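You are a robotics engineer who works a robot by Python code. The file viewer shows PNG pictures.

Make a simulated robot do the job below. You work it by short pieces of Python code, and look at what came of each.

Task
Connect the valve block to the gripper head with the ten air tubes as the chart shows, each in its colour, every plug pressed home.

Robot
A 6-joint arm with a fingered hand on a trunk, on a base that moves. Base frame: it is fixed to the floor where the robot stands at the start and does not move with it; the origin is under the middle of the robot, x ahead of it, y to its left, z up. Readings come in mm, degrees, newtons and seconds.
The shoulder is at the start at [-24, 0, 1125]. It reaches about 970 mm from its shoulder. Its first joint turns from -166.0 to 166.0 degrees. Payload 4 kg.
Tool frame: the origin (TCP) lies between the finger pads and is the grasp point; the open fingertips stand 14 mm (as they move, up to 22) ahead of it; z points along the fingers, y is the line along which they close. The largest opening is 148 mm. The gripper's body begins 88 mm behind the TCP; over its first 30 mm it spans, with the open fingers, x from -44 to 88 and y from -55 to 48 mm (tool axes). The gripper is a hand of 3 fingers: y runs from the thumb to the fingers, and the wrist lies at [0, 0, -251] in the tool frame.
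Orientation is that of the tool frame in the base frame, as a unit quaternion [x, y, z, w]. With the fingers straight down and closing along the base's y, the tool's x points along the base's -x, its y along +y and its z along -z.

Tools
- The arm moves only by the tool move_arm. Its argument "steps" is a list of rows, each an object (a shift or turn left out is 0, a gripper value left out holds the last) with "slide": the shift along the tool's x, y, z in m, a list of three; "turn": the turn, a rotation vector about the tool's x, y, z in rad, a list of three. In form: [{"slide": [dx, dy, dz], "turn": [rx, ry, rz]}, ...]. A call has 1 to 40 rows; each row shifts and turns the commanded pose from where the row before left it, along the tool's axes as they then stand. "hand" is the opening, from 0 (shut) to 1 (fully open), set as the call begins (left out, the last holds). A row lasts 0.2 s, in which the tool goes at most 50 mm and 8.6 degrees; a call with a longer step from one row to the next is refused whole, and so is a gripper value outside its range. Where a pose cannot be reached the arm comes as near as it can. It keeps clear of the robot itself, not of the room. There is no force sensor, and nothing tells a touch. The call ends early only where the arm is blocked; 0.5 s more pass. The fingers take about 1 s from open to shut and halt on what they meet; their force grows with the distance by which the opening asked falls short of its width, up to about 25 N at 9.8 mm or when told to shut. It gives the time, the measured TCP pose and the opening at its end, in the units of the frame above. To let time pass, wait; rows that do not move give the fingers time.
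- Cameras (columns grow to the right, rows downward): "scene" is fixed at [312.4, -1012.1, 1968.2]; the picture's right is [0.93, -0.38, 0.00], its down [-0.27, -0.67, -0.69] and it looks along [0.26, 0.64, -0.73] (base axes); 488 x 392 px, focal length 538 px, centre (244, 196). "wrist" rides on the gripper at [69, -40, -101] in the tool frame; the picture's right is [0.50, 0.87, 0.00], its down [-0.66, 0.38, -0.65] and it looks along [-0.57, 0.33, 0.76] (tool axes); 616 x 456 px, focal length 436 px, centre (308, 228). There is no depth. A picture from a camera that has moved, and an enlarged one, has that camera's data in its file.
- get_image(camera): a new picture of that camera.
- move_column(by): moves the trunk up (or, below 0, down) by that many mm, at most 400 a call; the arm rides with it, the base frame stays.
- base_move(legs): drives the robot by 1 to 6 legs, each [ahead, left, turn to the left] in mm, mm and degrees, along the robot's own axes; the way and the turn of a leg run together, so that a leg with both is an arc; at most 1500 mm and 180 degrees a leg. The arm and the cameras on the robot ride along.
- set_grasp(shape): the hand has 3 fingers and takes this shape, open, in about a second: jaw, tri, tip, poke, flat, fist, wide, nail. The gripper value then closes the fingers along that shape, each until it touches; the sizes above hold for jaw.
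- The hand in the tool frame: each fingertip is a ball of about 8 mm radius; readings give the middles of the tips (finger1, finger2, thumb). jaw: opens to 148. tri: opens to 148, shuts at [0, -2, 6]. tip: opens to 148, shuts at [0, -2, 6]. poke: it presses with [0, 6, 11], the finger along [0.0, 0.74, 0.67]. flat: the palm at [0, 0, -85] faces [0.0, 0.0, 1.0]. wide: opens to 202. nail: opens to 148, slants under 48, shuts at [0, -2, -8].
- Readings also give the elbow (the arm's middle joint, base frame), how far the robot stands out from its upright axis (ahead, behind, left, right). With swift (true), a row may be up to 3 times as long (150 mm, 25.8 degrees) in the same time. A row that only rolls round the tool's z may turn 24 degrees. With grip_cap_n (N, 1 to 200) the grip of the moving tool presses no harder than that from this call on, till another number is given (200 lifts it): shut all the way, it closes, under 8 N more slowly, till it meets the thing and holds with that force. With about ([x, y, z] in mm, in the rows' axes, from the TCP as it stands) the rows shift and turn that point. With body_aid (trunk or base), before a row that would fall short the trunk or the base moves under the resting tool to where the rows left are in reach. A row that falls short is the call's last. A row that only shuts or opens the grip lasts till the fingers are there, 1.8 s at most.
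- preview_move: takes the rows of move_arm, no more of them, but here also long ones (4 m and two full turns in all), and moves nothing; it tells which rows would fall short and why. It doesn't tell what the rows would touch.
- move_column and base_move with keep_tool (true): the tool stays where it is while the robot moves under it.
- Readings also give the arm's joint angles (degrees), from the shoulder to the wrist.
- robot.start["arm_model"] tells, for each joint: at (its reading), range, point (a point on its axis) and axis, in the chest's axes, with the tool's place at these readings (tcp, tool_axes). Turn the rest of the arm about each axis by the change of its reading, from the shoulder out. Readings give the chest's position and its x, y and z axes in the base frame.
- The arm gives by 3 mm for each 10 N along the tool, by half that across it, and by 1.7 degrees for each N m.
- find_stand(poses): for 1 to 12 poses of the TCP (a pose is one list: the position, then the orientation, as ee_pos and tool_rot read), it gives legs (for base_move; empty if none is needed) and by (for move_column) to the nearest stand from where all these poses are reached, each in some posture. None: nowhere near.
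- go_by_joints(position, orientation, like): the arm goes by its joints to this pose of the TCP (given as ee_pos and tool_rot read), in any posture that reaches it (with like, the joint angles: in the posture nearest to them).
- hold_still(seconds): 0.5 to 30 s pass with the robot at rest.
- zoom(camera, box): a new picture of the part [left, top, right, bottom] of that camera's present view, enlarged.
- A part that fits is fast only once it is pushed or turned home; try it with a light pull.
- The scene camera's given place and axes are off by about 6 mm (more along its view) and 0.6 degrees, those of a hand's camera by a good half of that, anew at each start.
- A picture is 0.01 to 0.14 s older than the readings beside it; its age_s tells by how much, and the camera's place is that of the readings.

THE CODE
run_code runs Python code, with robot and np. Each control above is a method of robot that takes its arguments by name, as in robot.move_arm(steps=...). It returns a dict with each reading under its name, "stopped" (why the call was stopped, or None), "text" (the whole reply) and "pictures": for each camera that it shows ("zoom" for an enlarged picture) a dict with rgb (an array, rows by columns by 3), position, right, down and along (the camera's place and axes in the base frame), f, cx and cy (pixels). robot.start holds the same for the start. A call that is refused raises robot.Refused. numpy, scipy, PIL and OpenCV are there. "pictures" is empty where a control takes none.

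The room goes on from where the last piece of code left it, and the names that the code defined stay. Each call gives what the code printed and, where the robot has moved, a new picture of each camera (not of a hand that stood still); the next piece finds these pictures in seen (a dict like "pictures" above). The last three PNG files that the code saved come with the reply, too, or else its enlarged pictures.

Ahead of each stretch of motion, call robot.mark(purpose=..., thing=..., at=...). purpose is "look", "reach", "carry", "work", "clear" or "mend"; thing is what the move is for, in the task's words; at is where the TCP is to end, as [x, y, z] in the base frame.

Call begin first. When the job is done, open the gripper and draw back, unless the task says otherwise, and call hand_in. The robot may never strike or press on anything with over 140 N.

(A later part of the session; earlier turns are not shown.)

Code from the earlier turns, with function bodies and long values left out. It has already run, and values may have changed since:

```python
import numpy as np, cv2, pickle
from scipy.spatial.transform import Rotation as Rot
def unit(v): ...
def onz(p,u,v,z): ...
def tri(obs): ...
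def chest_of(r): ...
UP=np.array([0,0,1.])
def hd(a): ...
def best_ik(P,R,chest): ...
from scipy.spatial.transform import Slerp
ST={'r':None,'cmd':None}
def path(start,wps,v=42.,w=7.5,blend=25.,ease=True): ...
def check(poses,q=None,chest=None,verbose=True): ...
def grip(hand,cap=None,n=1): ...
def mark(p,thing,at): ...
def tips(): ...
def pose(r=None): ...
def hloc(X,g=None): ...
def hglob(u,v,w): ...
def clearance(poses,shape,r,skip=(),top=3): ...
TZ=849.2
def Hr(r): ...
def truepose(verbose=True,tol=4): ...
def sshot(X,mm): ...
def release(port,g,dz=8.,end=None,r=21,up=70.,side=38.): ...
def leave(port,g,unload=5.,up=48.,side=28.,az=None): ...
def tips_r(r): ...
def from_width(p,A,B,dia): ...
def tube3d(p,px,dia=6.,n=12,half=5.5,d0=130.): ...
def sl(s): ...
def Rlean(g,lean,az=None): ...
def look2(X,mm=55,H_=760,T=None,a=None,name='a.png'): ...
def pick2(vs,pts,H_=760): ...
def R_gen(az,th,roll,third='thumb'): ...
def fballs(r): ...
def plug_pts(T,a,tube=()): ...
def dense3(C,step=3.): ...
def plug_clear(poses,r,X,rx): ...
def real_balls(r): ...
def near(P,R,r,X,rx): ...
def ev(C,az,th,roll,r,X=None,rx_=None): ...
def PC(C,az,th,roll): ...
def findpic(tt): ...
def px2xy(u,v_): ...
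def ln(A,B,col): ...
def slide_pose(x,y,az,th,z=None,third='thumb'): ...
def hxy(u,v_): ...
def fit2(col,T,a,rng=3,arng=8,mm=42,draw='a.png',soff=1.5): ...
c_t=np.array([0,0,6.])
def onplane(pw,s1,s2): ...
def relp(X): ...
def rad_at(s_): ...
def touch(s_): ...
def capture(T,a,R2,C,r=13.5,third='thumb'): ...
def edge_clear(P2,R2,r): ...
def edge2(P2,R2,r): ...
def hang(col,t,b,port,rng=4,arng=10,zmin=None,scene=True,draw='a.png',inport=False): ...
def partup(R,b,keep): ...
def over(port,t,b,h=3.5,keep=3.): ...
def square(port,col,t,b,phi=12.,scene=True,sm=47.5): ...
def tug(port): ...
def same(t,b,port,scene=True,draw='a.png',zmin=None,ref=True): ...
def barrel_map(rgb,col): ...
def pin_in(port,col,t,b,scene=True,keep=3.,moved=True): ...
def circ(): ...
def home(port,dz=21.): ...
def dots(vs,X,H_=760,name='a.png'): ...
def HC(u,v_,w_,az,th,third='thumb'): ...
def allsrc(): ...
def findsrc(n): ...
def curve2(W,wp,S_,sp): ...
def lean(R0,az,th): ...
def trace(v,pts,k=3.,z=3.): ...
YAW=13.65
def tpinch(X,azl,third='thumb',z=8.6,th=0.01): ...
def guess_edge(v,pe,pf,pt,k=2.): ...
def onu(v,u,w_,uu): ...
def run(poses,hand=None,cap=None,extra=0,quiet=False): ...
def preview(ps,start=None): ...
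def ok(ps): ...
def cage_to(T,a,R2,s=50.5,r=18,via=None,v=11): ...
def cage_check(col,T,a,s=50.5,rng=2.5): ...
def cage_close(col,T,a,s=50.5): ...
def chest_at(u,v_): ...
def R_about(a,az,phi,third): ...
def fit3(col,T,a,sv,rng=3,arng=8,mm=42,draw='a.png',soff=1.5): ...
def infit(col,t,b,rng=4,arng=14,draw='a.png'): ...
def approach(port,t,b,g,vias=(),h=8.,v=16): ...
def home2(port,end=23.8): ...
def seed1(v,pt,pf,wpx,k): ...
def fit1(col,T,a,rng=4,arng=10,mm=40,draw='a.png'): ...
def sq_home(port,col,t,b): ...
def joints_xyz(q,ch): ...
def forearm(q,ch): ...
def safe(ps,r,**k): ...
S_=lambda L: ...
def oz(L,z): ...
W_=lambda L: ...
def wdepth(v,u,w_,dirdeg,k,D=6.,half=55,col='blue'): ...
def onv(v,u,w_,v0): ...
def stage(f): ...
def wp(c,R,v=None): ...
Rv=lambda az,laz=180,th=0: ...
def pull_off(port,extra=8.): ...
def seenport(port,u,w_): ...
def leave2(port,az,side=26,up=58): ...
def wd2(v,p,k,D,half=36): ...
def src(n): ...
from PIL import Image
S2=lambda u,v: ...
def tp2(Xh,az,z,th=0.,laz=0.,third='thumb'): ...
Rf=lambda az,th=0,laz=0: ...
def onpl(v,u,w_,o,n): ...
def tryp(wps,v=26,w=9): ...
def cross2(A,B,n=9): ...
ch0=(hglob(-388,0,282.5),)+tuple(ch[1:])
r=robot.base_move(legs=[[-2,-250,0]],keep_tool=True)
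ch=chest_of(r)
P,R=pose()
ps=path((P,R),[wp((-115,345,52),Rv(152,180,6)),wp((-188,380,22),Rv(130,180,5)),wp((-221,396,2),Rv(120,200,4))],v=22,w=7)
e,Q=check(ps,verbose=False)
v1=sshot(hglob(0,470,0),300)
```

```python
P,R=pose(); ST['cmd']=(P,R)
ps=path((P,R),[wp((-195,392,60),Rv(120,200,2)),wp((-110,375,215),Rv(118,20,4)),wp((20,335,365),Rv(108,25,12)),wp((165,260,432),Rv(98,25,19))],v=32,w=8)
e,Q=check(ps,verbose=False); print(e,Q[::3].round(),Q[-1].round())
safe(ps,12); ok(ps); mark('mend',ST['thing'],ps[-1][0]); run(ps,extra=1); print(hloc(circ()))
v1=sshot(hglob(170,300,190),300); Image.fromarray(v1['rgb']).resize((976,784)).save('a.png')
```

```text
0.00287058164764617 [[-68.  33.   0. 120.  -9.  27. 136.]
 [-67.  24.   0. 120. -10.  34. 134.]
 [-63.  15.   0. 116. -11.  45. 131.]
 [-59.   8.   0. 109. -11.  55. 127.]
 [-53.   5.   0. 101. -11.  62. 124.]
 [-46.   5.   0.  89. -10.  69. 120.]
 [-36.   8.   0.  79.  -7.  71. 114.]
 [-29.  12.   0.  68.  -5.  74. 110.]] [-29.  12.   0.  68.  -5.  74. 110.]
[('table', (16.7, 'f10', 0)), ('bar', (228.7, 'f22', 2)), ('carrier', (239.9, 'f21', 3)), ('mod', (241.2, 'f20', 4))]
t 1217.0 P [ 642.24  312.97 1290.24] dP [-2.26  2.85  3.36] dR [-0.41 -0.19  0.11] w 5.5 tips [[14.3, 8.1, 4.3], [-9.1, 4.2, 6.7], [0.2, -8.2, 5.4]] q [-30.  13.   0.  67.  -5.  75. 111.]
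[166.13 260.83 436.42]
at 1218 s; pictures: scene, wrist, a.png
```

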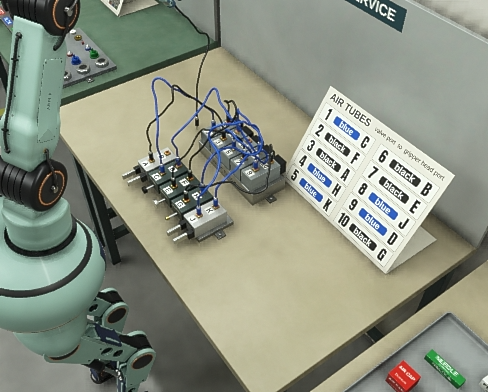

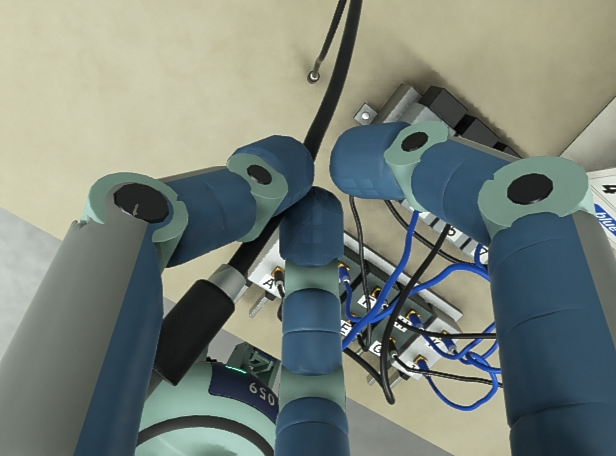

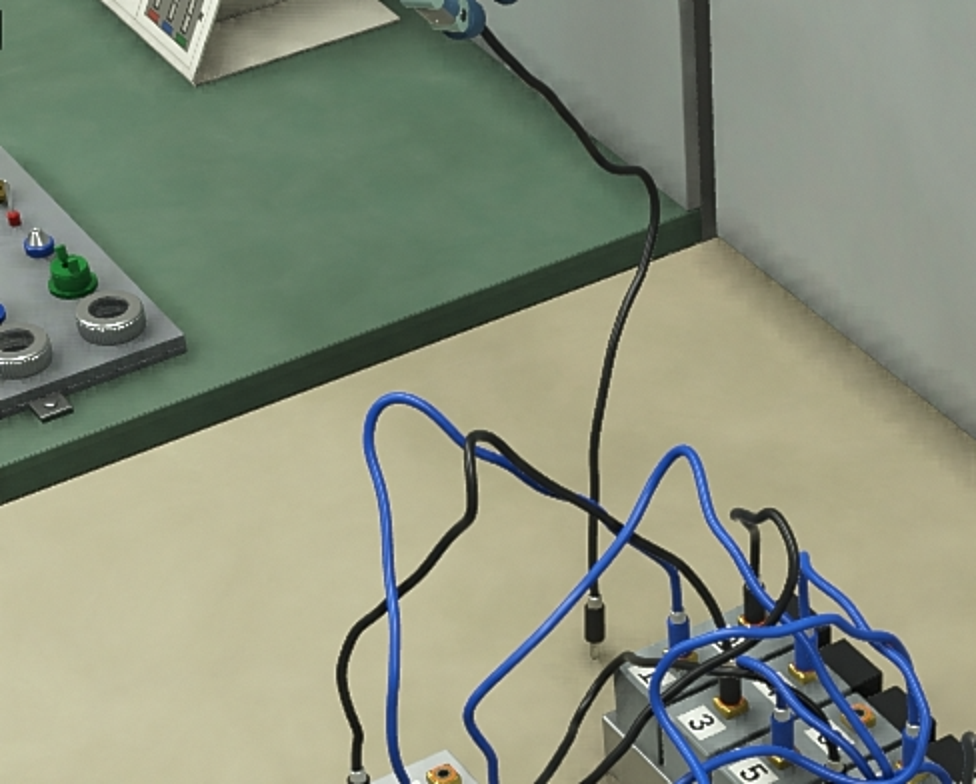

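```python
wv=ST['cam']; truepose(verbose=False); wv=ST['cam']; X,e=tri([(wv,314,74),(v1,596/2,602/2)]); print('far ferrule',hloc(X).round(),e)
P,R=pose(); ST['cmd']=(P,R)
ps=path((P,R),[wp((70,325,402),Rv(98,25,13)),wp((-35,390,325),Rv(100,25,6)),wp((-122,440,205),Rv(102,180,0)),wp((-175,468,85),Rv(102,180,4)),wp((-196,478,32),Rv(102,180,6))],v=30,w=8)
e,Q=check(ps,verbose=False); print(e,Q[::3].round(),Q[-1].round())
safe(ps,12); ok(ps); mark('carry',ST['thing'],ps[-1][0]); run(ps,extra=0); print(hloc(circ()))
v1=sshot(hglob(0,420,0),300); Image.fromarray(v1['rgb']).resize((976,784)).save('a.png')
```

```text
far ferrule [195. 237.  40.] [np.float64(0.37416185289692416), np.float64(0.3741618528971551)]
0.0016019887500213722 [[-30.  13.   0.  67.  -5.  75. 111.]
 [-37.  10.   0.  74.  -8.  75. 119.]
 [-46.   9.   0.  82.  -9.  74. 128.]
 [-54.  10.   0.  89. -10.  71. 136.]
 [-60.  14.   0.  95.  -9.  65. 141.]
 [-64.  20.   0.  99.  -8.  58. 145.]
 [-67.  27.   0. 103.  -6.  49. 148.]
 [-69.  36.   0. 103.  -3.  40. 148.]] [-69.  37.   0. 103.  -2.  39. 147.]
[('table', (21.4, 'f10', 21)), ('tabL', (300.9, 'f12', 19)), ('mod', (302.6, 'f12', 18)), ('plate', (302.9, 'f12', 20))]
t 1222.9 P [243.96 439.88 887.48] dP [-0.43  1.75  0.32] dR [ 0.19 -0.26  0.09] w 4.4 tips [[12.9, 7.6, 4.5], [-7.9, 5.9, 6.5], [0.2, -7.2, 6.1]] q [-69.  37.   0. 103.  -2.  39. 148.]
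[-193.04  477.46   32.32]
at 1223 s; pictures: scene, wrist, a.png
```

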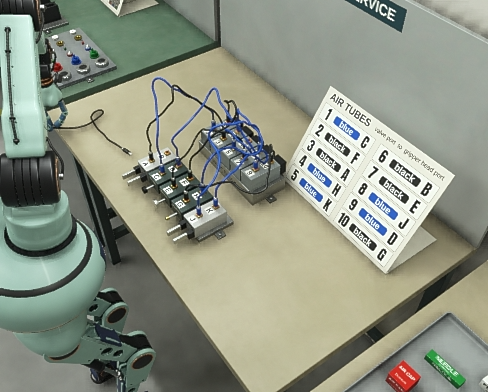

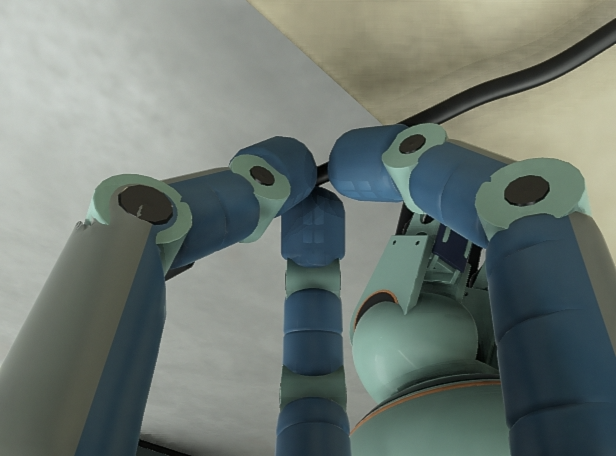

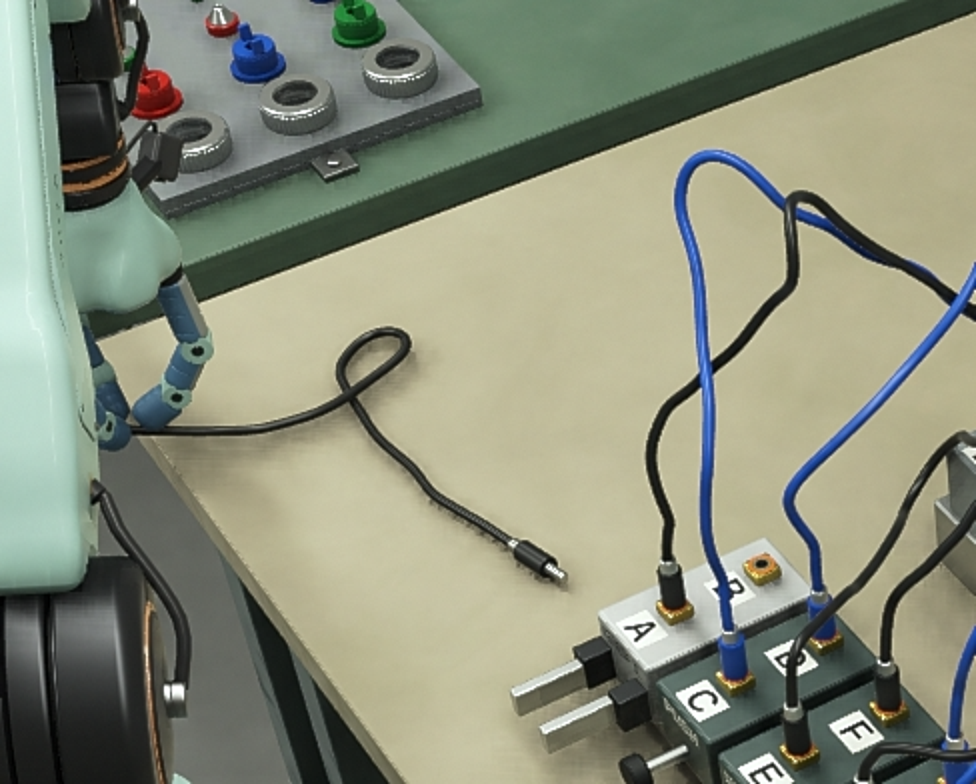

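```python
P,R=pose(); ST['cmd']=(P,R)
ps=path((P,R),[wp((-178,474,18),Rv(100,180,3)),wp((-166,471,11),Rv(98,180,1))],v=12,w=6)
safe(ps,20); ok(ps); mark('carry',ST['thing'],ps[-1][0]); run(ps,extra=0); print(hloc(circ()))
grip(Hr(19),200,n=2)
truepose(verbose=False)
v1=sshot(hglob(-50,400,0),220); Image.fromarray(v1['rgb']).resize((976,784)).save('a.png')
```

```text
[('table', (1.1, 'f10', 4)), ('tabL', (275.6, 'f12', 4)), ('plate', (281.5, 'f12', 4)), ('mod', (290.4, 'f12', 4))]
t 1224.2 P [274.37 438.34 866.7 ] dP [-0.31  0.06  0.5 ] dR [0.09 0.11 0.1 ] w 4.4 tips [[12.2, 7.1, 3.2], [-9.3, 5.8, 7.3], [0.2, -7.2, 6.1]] q [-67.  39.   0. 104. -10.  35. 156.]
[-164.49  468.33   11.93]
t 1225.8 P [275.36 438.81 867.16] dP [0.69 0.52 0.97] dR [0.15 0.13 0.13] w 20.7 tips [[12.9, 8.0, 5.9], [-17.8, 9.7, 6.2], [-0.4, -19.3, 6.1]] q [-67.  39.   0. 104. -10.  35. 156.]
at 1226 s; pictures: scene, wrist, a.png
```

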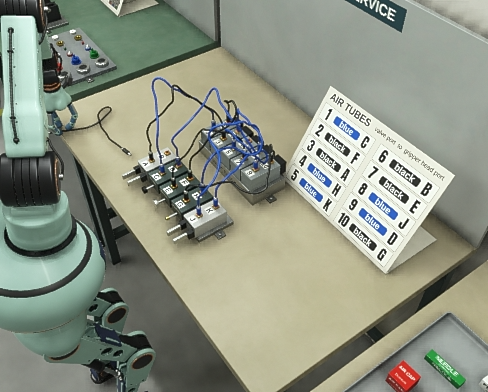

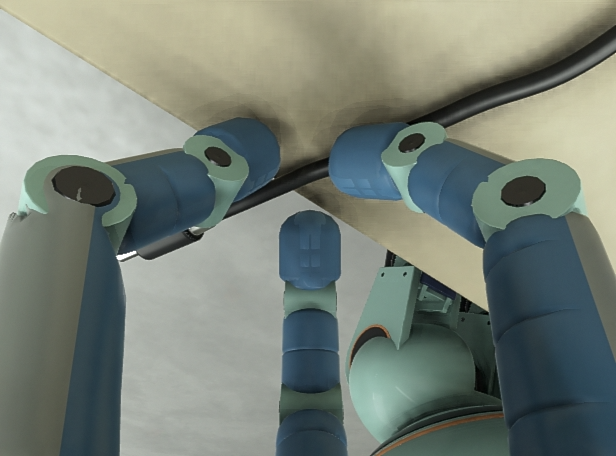

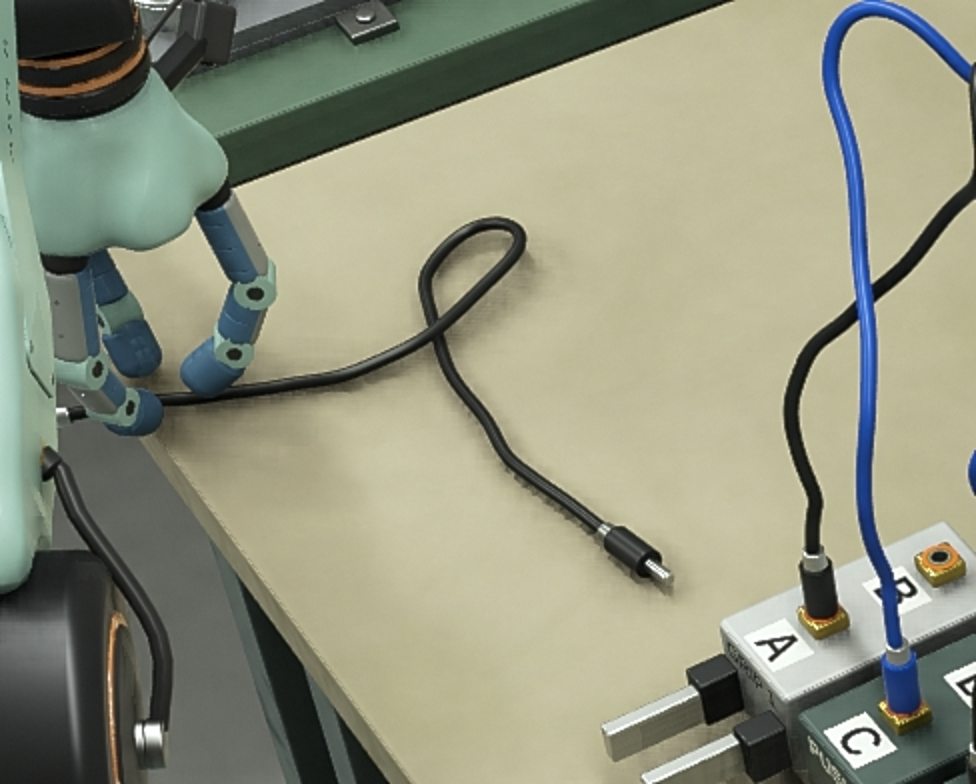

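```python
vs=look2(hglob(-150,462,5),85)
k0=vs[0]['rgb'].shape[0]/760; k1=vs[1]['rgb'].shape[0]/760
print([hloc(x).round(1).tolist() for x in tips()])
```

```text
[[-151.3, 465.3, 11.8], [-181.5, 459.2, 12.0], [-168.3, 490.4, 12.0]]
at 1226 s; pictures: a.png
```

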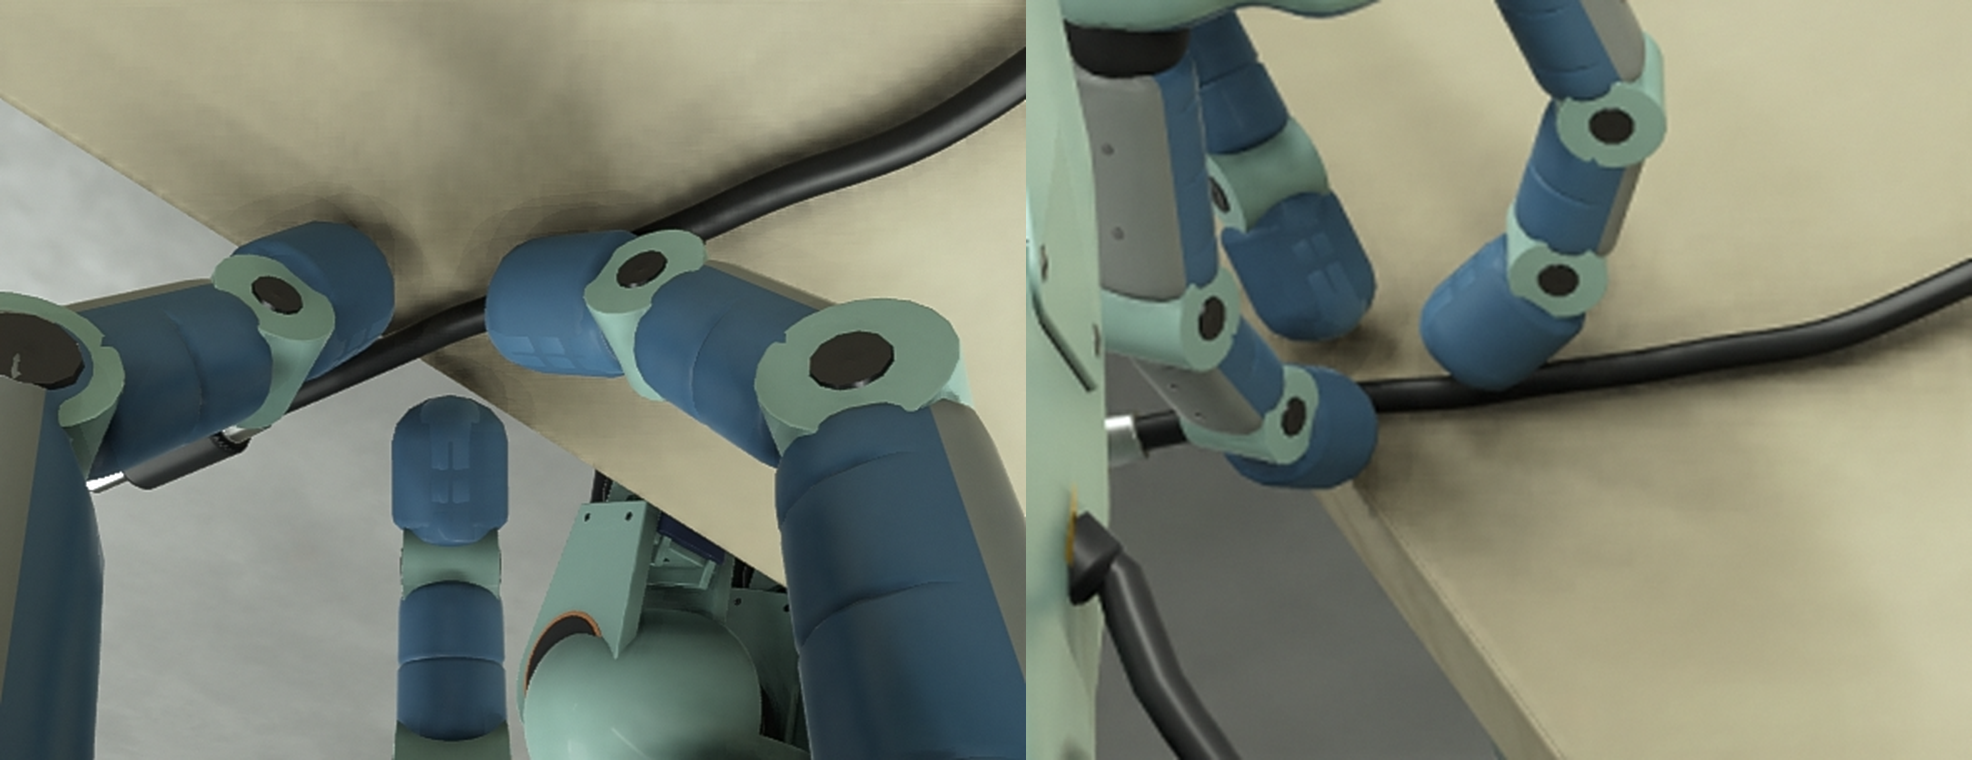

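```python
print(cross2([(330,380),(400,345),(470,315),(660,228),(760,192),(880,155),(960,115),(1020,75)],[(1140,430),(1380,397),(1480,390),(1560,377),(1680,360),(1800,340),(1860,320),(1965,280)]))
print(hloc(pick2(vs,[((262,412),(1138,432))])[0]))
P,R=pose(); ST['cmd']=(P,R)
Pg,Rg=tpinch(hglob(-133,453,0),252+YAW,'f2',z=29)
ps=path((P,R),[(P+UP*15,R),(Pg,Rg)],v=12,w=8); safe(ps,20); ok(ps)
mark('reach',ST['thing'],Pg-UP*19); run(ps,hand=Hr(20),extra=1)
vs=look2(hglob(-150,458,5),85)
v1=sshot(hglob(-50,400,0),220); Image.fromarray(v1['rgb']).resize((976,784)).save('b.png')
```

```text
[[-188.8  480.2    3.3    0.1]
 [-174.7  474.8    3.     0. ]
 [-162.4  469.1    2.9    0.1]
 [-131.7  456.     2.6    0. ]
 [-118.3  449.4    3.6    0.1]
 [-103.9  441.7    5.4    0. ]
 [ -93.9  439.1    6.7    0. ]
 [ -86.4  438.3    7.2    0. ]]
[233.95 443.98 852.07] [0.74 0.74]
[-204.13  486.15    2.87]
[('table', (6.4, 'f10', 0)), ('plate', (251.4, 'f22', 6)), ('tabL', (254.2, 'f22', 6)), ('bar', (254.6, 'f22', 6))]
t 1227.6 P [311.15 430.08 881.66] dP [ 0.01 -1.72 -2.54] dR [-0.31  0.21 -0.02] w 22.7 tips [[17.7, 10.0, 6.3], [-17.8, 9.7, 6.2], [-0.3, -19.8, 5.6]] q [-64.  37.   0. 104. -11.  37. 119.]
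at 1228 s; pictures: scene, wrist, a.png, b.png
```

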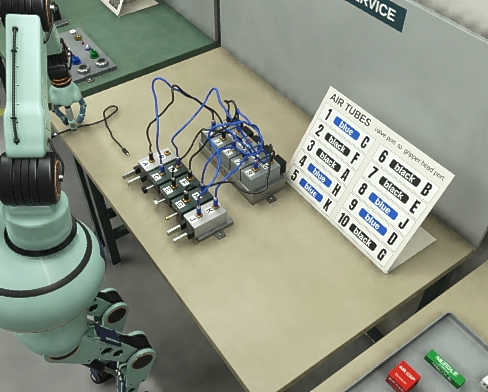

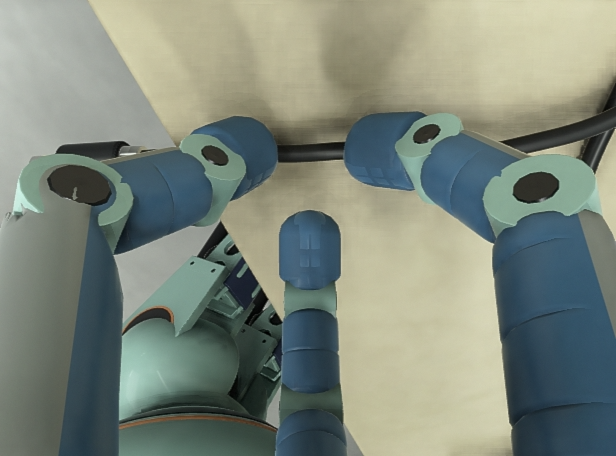

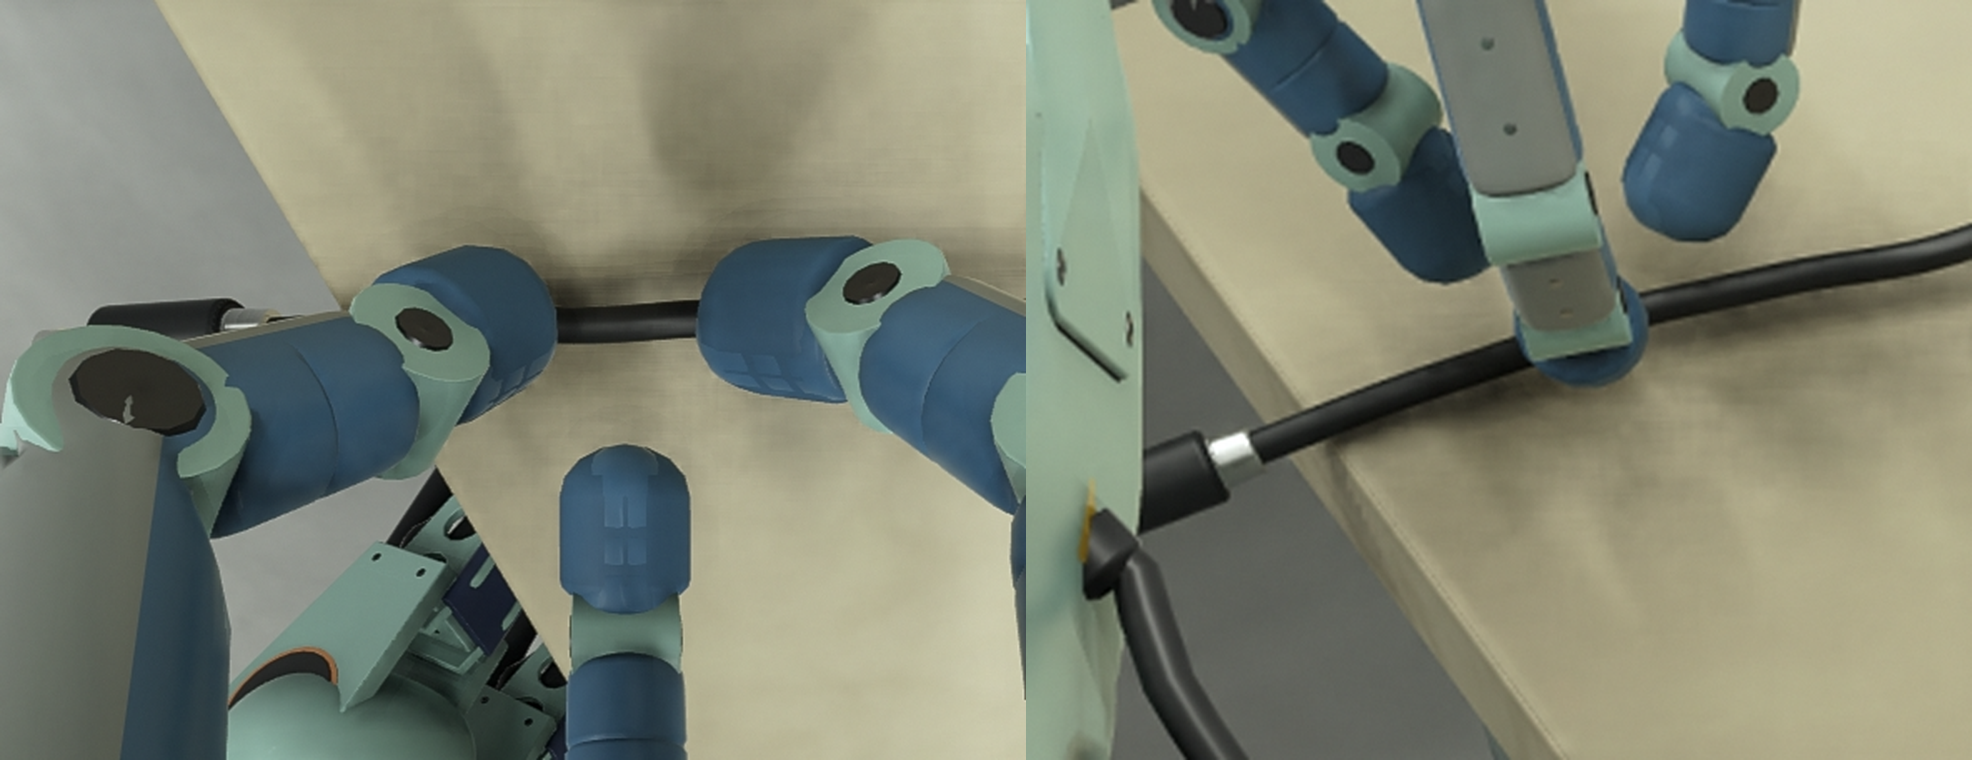

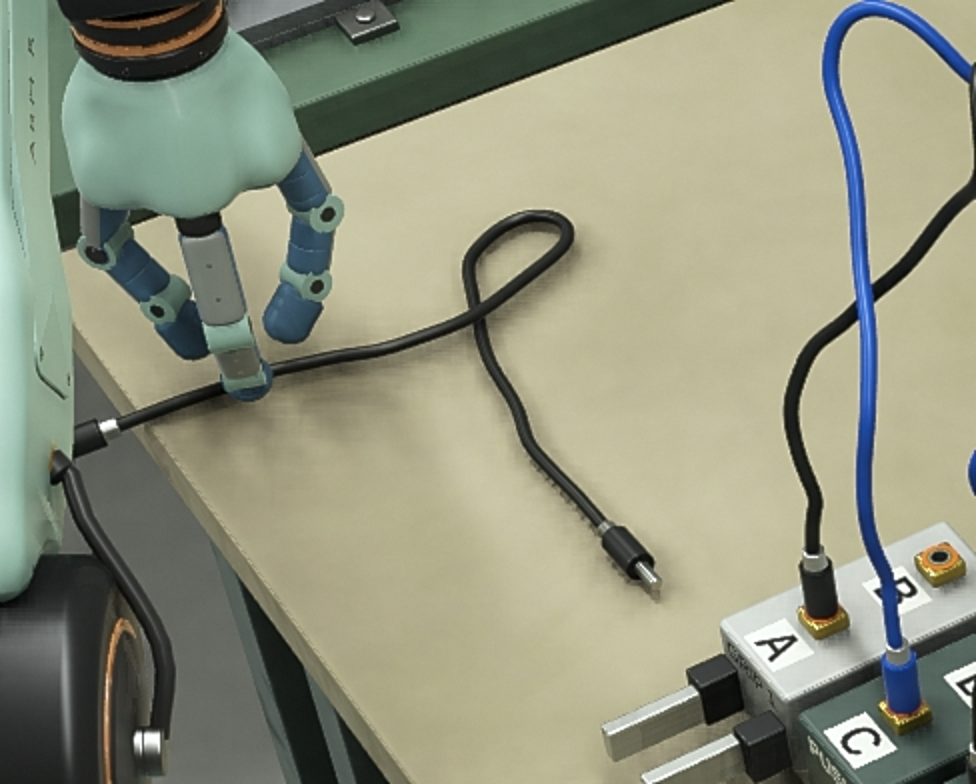

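```python
k0=vs[0]['rgb'].shape[0]/760; k1=vs[1]['rgb'].shape[0]/760
Bs=[(1258,446),(1350,408),(1440,373),(1520,352),(1650,308),(1740,290),(1830,268),(1910,258),(1970,240)]
print(cross2([(560,325),(620,324),(690,318)],Bs))
F_=pick2(vs,[((268,321),(1256,446))])[0]; print(hloc(F_))
wv=ST['cam']
out=[]
for (u,w_) in [(520,146),(570,134),(610,122)]:
    res=[tri([(wv,u,w_),(v1,p/2,np.interp(p,[275,330,400,470],[367,357,345,316])/2)]) for p in np.arange(275,470,1.)]; i=int(np.argmin([r_[1][0] for r_ in res])); print(hloc(res[i][0]).round(1),round(res[i][1][0],2))
```

```text
[[-141.8  458.     8.6    0.1]
 [-132.6  455.8    9.7    0.1]
 [-121.8  453.9   10.4    0. ]]
[252.09 431.52 850.73] [0.08 0.08]
[-189.44  469.76    1.53]
[-66.2 437.8  11.1] 0.0
[-51.5 437.7  11.4] 0.09
[-39.9 438.2  11.3] 0.07
at 1228 s; pictures: none, as the robot has not moved
```

```python
P,R=pose(); ST['cmd']=(P,R)
Pg,Rg=tpinch(hglob(-111,451.5,0),257+YAW,'f2',z=10.2)
ps=[(P+(Pg-P)*np.array([min(1,f*1.9)]*2+[max(0,f*1.25-.25)]),Slerp([0,1],Rot.from_matrix([R,Rg]))(min(1,f*1.5)).as_matrix()) for f in (.2,.45,.75,1)]; safe(ps,20); ok(ps)
mark('reach',ST['thing'],Pg); run(ps,extra=0); print(hloc(circ())); grip(0,3.5)
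vs=look2(circ(),85); print(hloc(circ()))
```

```text
[('table', (0.7, 'th0', 3)), ('tabL', (235.3, 'f22', 3)), ('plate', (237.6, 'f22', 3)), ('carrier', (245.4, 'f22', 3))]
t 1228.8 P [333.31 435.83 866.2 ] dP [0.72 0.28 0.8 ] dR [ 0.08  0.11 -0.51] w 22.7 tips [[17.7, 10.0, 6.3], [-17.8, 9.7, 6.2], [-0.3, -19.8, 5.6]] q [-61.  39.   0. 102. -11.  36. 112.]
[-109.4   454.63   10.97]
t 1229.9 P [333.99 436.43 867.14] dP [1.41 0.89 1.74] dR [-0.09  0.1  -0.02] w 0.1 tips [[9.4, 4.8, 8.5], [-13.0, 6.7, 7.9], [-0.5, -9.4, 7.7]] q [-61.  39.   0. 102. -11.  36. 112.]
[-108.76  452.84    9.92]
at 1230 s; pictures: scene, wrist, a.png
```

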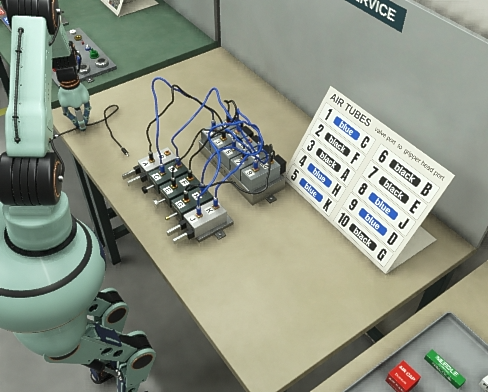

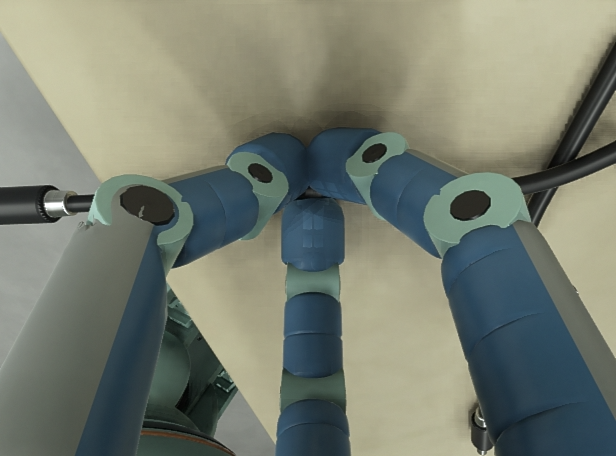

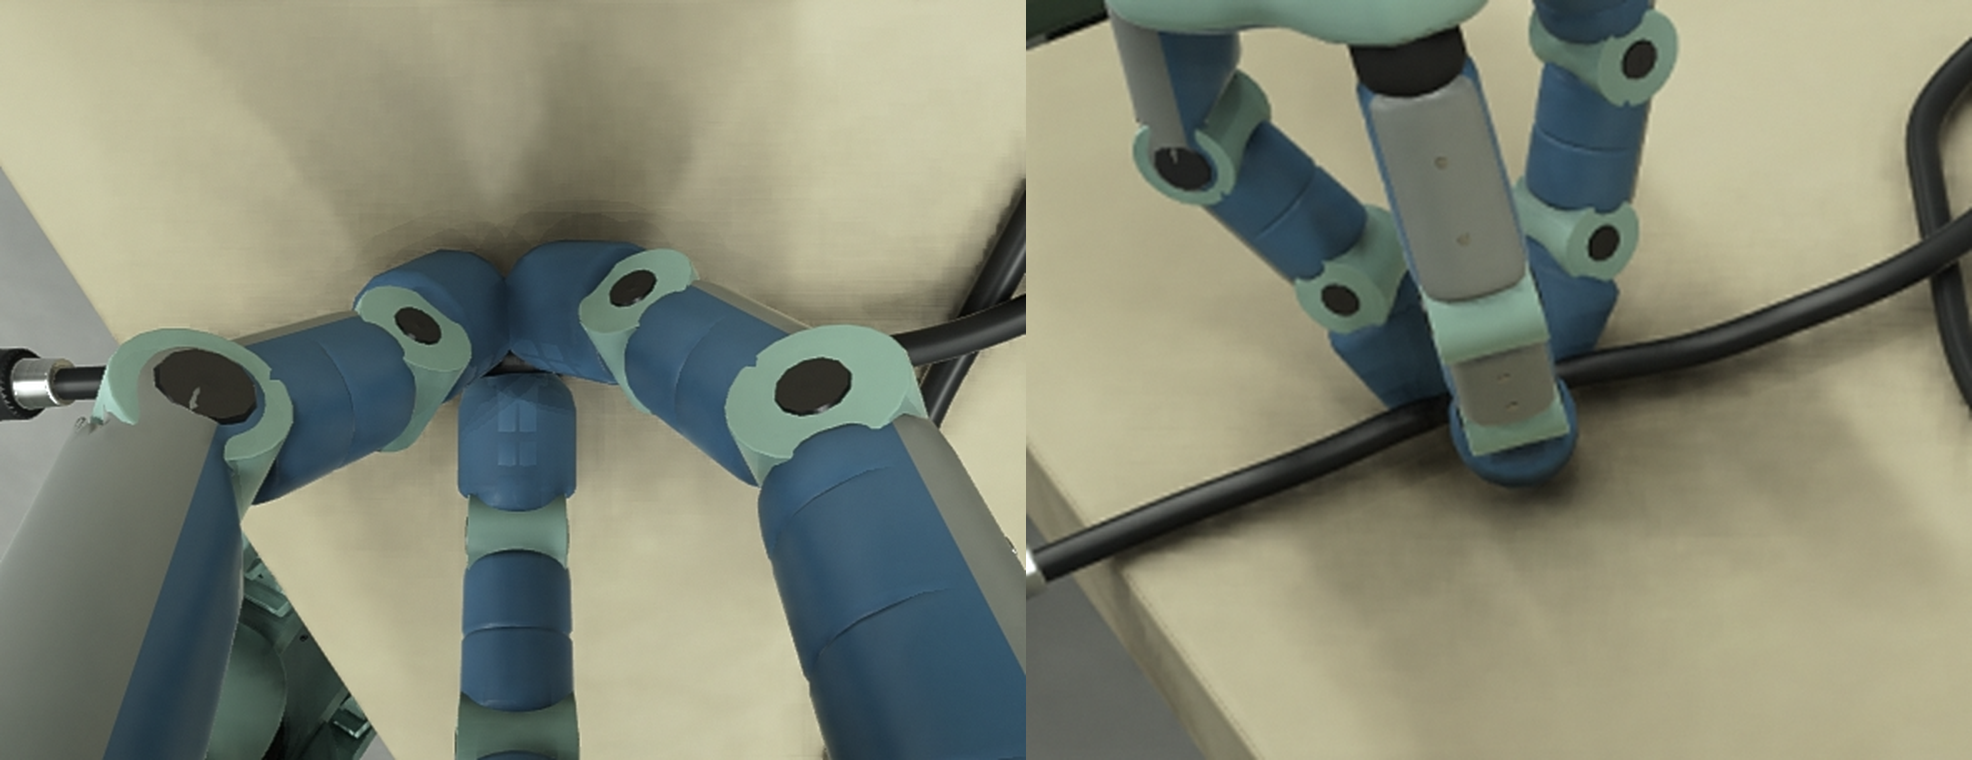

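```python
Pc,Rc=ST['cmd']
ps=path((Pc,Rc),[wp((-171,457,10.2),Rc)],v=15,w=6); safe(ps,12); ok(ps)
mark('carry',ST['thing'],ps[-1][0]); run(ps,extra=1); print(hloc(circ()))
v1=sshot(hglob(-70,400,0),220); Image.fromarray(v1['rgb']).resize((976,784)).save('a.png')
```

```text
[('table', (0.7, 'f10', 5)), ('tabL', (242.0, 'f22', 0)), ('plate', (244.2, 'f22', 0)), ('carrier', (251.9, 'f22', 0))]
t 1231.9 P [275.97 423.68 865.64] dP [2.95 0.21 0.24] dR [ 0.05  0.07 -0.08] w 0.1 tips [[8.0, 2.1, 7.5], [-10.6, 7.9, 7.6], [-0.9, -7.2, 6.4]] q [-67.  38.   0. 107. -13.  33. 120.]
[-167.75  453.91    9.27]
at 1232 s; pictures: scene, wrist, a.png
```

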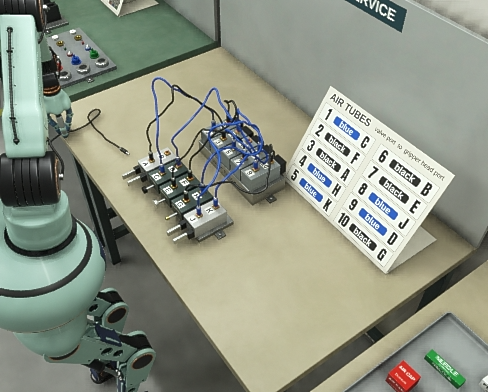

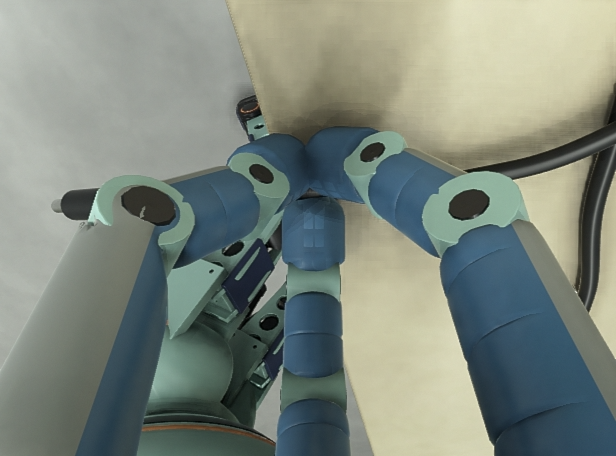

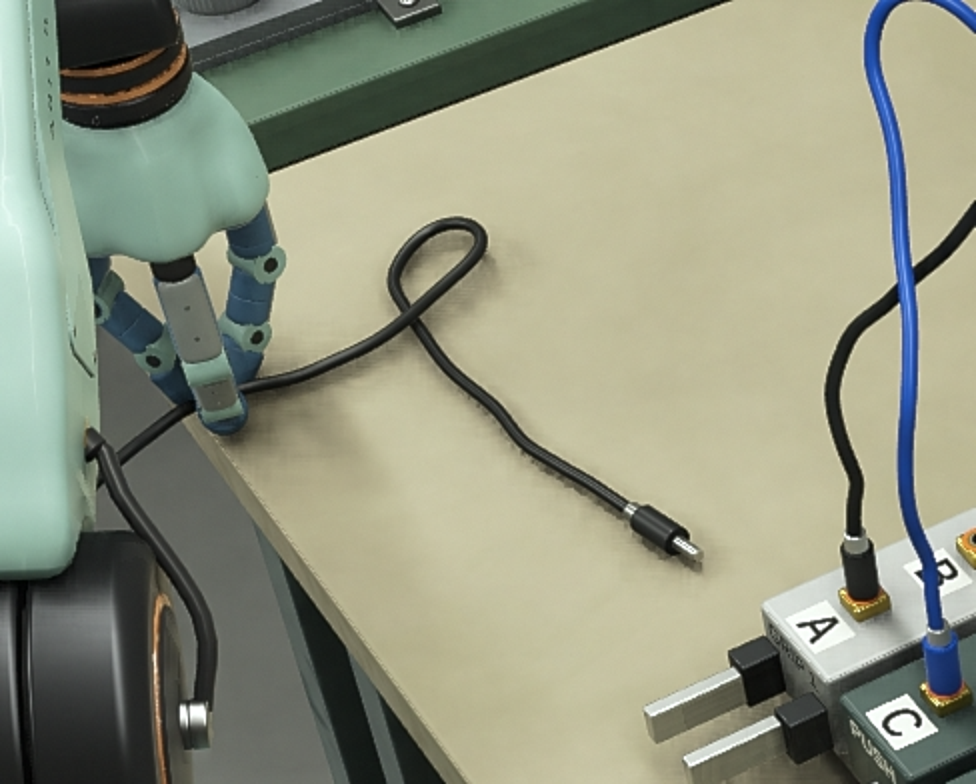

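```python
P,R=pose(); ST['cmd']=(P,R); c0=hloc(P+R@c_t)
ps=[(P+UP*.8,R),(P+UP*1.8,R),(P+UP*3,R),(P+UP*12,R),(P+UP*28,R),(P+UP*42,R)]
safe(ps,20); ok(ps); mark('clear',ST['thing'],ps[-1][0])
run(ps,hand=Hr(20),cap=200,extra=0)
v1=sshot(hglob(-70,400,0),220); Image.fromarray(v1['rgb']).resize((976,784)).save('a.png')
```

```text
[('table', (1.7, 'f20', 0)), ('bar', (257.6, 'f22', 0)), ('plate', (259.1, 'f22', 0)), ('carrier', (263.4, 'f22', 0))]
t 1234.3 P [273.05 423.23 910.11] dP [-2.93 -0.46  2.47] dR [ 0.02 -0.12  0.11] w 25.0 tips [[16.6, 9.9, 5.5], [-18.1, 9.9, 5.9], [0.2, -20.0, 6.5]] q [-68.  32.   0. 107. -11.  38. 119.]
at 1236 s; pictures: scene, wrist, a.png
```

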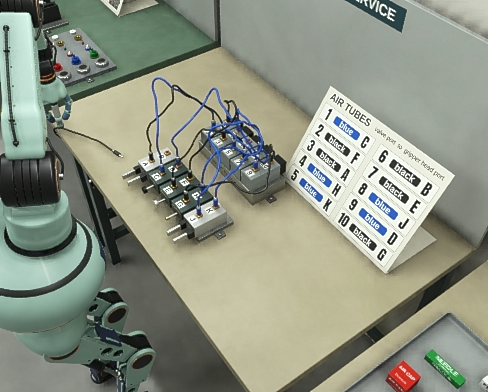

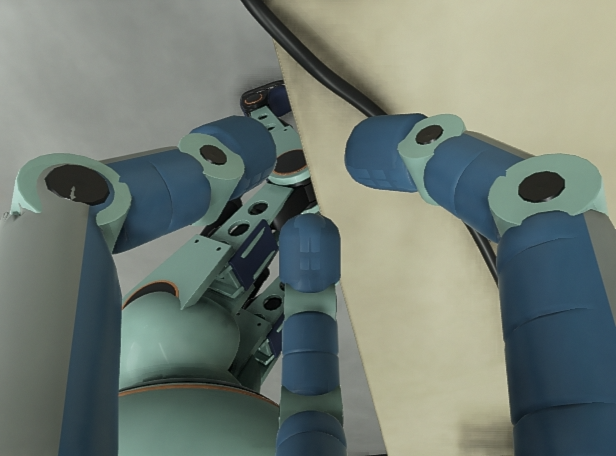

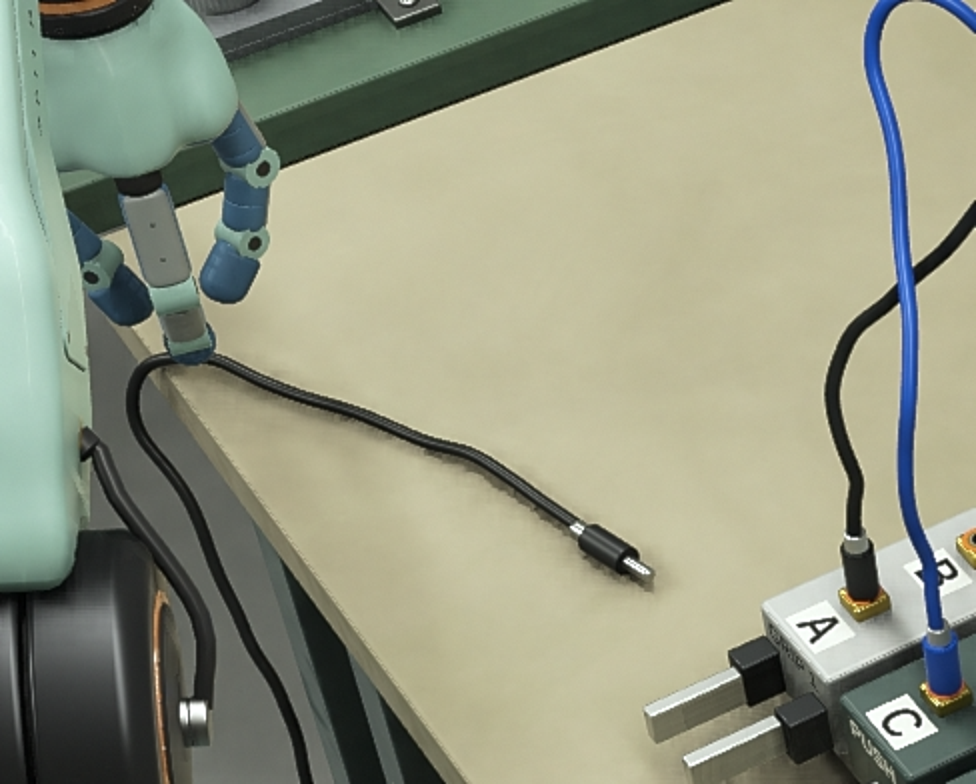

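```python
from PIL import Image
r1=robot.get_image(camera='scene'); r2=robot.get_image(camera='wrist')
a=r1['pictures']['scene']['rgb']; b=r2['pictures']['wrist']['rgb']
Image.fromarray(a).resize((976,784),Image.LANCZOS).save('/tmp/a.png'); Image.fromarray(b).resize((1232,912),Image.LANCZOS).save('/tmp/b.png')
print(r2['text'])
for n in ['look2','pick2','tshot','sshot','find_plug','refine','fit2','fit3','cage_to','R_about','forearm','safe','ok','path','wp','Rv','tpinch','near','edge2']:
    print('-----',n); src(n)
```

```text
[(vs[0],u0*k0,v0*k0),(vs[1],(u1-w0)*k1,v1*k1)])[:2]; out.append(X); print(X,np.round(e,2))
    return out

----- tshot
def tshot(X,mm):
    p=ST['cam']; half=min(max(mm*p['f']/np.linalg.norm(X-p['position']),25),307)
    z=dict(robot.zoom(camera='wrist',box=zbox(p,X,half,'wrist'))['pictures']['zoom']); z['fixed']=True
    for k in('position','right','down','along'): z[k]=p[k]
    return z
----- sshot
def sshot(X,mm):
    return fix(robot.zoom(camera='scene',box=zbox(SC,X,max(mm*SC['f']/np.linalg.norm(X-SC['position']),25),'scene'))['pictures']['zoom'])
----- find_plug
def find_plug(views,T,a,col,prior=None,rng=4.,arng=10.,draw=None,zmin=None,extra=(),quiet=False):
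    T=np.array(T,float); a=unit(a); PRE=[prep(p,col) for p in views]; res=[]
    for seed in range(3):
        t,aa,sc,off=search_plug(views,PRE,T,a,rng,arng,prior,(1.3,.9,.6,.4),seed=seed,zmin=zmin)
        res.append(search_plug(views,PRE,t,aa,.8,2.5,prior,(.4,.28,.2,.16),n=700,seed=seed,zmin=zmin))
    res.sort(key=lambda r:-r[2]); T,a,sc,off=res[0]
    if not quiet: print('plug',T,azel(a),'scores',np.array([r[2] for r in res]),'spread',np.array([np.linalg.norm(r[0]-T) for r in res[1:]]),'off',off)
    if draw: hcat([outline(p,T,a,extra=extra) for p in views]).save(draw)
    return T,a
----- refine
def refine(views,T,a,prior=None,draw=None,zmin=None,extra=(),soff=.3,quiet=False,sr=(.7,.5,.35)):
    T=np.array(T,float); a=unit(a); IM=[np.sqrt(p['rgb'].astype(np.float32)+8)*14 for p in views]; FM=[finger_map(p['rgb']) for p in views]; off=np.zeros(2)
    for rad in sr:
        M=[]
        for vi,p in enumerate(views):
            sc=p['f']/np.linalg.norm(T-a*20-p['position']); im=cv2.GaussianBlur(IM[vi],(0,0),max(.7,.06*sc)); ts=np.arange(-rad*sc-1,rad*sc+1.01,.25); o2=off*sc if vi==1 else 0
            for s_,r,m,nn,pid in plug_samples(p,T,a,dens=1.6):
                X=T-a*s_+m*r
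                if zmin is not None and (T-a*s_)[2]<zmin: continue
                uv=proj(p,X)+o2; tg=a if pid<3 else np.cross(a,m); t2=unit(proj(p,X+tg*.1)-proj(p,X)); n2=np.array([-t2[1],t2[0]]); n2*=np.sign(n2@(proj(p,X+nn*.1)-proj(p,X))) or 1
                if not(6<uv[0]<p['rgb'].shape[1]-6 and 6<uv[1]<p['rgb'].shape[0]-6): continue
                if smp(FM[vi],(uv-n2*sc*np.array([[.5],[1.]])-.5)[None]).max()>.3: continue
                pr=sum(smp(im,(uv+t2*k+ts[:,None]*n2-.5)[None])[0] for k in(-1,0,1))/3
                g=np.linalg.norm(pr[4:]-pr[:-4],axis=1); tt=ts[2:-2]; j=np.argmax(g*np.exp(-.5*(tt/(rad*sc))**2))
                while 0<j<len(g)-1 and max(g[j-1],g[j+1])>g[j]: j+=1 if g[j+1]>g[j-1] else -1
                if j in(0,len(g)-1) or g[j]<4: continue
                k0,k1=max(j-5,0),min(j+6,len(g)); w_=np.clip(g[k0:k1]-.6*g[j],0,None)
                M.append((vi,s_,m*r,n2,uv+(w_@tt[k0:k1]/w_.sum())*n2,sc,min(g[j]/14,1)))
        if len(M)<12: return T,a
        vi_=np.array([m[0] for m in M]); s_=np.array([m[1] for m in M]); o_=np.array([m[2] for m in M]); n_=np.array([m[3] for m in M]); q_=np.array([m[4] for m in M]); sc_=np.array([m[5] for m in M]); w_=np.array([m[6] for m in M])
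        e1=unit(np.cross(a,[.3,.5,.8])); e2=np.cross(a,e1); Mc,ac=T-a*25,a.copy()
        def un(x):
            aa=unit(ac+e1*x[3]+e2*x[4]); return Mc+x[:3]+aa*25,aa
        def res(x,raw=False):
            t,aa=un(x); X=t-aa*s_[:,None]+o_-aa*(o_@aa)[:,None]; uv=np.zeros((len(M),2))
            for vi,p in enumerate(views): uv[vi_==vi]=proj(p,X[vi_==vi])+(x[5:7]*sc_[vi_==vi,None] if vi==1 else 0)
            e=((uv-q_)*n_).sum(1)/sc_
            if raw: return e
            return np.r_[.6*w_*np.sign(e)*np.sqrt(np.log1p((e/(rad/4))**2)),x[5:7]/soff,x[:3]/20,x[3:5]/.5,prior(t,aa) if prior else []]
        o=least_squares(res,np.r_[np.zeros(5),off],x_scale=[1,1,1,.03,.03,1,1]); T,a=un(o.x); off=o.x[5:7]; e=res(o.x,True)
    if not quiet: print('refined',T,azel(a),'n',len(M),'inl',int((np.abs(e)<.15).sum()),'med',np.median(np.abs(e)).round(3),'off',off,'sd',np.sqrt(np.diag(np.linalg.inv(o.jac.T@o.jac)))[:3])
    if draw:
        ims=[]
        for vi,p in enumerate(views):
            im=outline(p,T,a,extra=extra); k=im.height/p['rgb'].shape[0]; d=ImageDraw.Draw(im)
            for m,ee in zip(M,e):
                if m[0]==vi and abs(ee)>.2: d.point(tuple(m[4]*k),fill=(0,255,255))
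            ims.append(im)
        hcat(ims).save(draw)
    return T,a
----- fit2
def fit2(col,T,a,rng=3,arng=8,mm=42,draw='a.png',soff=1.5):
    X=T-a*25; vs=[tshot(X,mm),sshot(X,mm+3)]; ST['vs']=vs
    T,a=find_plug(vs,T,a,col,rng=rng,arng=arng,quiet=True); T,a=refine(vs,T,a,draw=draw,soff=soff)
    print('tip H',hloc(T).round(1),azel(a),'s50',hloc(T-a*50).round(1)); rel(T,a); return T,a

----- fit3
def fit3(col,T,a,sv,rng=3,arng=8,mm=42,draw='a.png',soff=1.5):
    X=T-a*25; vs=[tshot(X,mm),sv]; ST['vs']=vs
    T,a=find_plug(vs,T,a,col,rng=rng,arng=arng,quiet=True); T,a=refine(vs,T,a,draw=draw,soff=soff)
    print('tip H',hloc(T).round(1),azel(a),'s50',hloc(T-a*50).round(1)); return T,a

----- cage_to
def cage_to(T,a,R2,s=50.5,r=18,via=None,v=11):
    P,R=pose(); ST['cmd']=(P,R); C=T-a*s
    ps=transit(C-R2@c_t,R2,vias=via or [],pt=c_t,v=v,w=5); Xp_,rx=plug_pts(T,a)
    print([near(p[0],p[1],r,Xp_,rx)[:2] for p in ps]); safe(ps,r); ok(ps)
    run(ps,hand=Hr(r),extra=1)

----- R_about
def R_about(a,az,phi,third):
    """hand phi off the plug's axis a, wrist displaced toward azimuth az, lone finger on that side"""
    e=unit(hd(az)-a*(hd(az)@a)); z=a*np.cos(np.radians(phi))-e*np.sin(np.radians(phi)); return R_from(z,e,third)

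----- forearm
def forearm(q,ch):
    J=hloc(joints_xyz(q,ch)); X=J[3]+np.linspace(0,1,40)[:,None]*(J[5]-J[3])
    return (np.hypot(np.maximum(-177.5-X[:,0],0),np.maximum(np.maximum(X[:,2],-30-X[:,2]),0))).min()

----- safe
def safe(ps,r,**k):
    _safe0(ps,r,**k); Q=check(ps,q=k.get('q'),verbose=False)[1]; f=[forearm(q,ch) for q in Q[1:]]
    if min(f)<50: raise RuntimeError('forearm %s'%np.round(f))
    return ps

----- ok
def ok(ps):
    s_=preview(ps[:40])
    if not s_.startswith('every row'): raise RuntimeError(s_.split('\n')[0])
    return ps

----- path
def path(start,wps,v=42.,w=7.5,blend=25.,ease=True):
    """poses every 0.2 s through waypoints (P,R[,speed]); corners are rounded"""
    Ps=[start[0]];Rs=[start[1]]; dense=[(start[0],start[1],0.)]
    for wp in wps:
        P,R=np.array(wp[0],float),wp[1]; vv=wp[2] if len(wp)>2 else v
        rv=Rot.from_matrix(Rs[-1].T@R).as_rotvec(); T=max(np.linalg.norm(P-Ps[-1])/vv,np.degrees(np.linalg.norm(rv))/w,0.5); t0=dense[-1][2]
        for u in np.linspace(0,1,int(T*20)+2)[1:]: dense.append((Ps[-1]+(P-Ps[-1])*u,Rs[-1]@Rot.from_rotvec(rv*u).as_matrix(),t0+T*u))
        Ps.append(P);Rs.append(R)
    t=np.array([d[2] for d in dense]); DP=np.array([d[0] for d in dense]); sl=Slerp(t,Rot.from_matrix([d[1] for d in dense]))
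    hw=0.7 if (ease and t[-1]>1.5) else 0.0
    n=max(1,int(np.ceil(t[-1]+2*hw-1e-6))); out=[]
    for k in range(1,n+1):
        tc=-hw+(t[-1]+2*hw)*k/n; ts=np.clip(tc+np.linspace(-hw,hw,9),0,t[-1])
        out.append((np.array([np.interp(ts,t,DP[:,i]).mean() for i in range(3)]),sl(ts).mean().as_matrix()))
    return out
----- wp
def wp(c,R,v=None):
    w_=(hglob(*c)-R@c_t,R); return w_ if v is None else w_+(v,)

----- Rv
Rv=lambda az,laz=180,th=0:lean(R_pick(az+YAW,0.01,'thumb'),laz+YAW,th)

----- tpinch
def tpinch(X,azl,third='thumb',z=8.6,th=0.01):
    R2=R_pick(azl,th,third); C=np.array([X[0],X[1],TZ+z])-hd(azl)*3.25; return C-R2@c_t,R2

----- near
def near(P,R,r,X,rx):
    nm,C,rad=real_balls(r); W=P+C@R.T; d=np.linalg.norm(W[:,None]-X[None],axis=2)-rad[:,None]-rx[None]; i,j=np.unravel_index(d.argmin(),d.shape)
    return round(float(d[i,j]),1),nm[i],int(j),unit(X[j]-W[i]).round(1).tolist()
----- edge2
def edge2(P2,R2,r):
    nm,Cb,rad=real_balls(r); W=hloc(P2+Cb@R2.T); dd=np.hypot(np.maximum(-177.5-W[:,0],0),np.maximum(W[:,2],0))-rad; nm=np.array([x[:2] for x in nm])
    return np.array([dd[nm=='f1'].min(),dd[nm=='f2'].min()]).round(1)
at 1240 s; pictures: a.png, b.png
```

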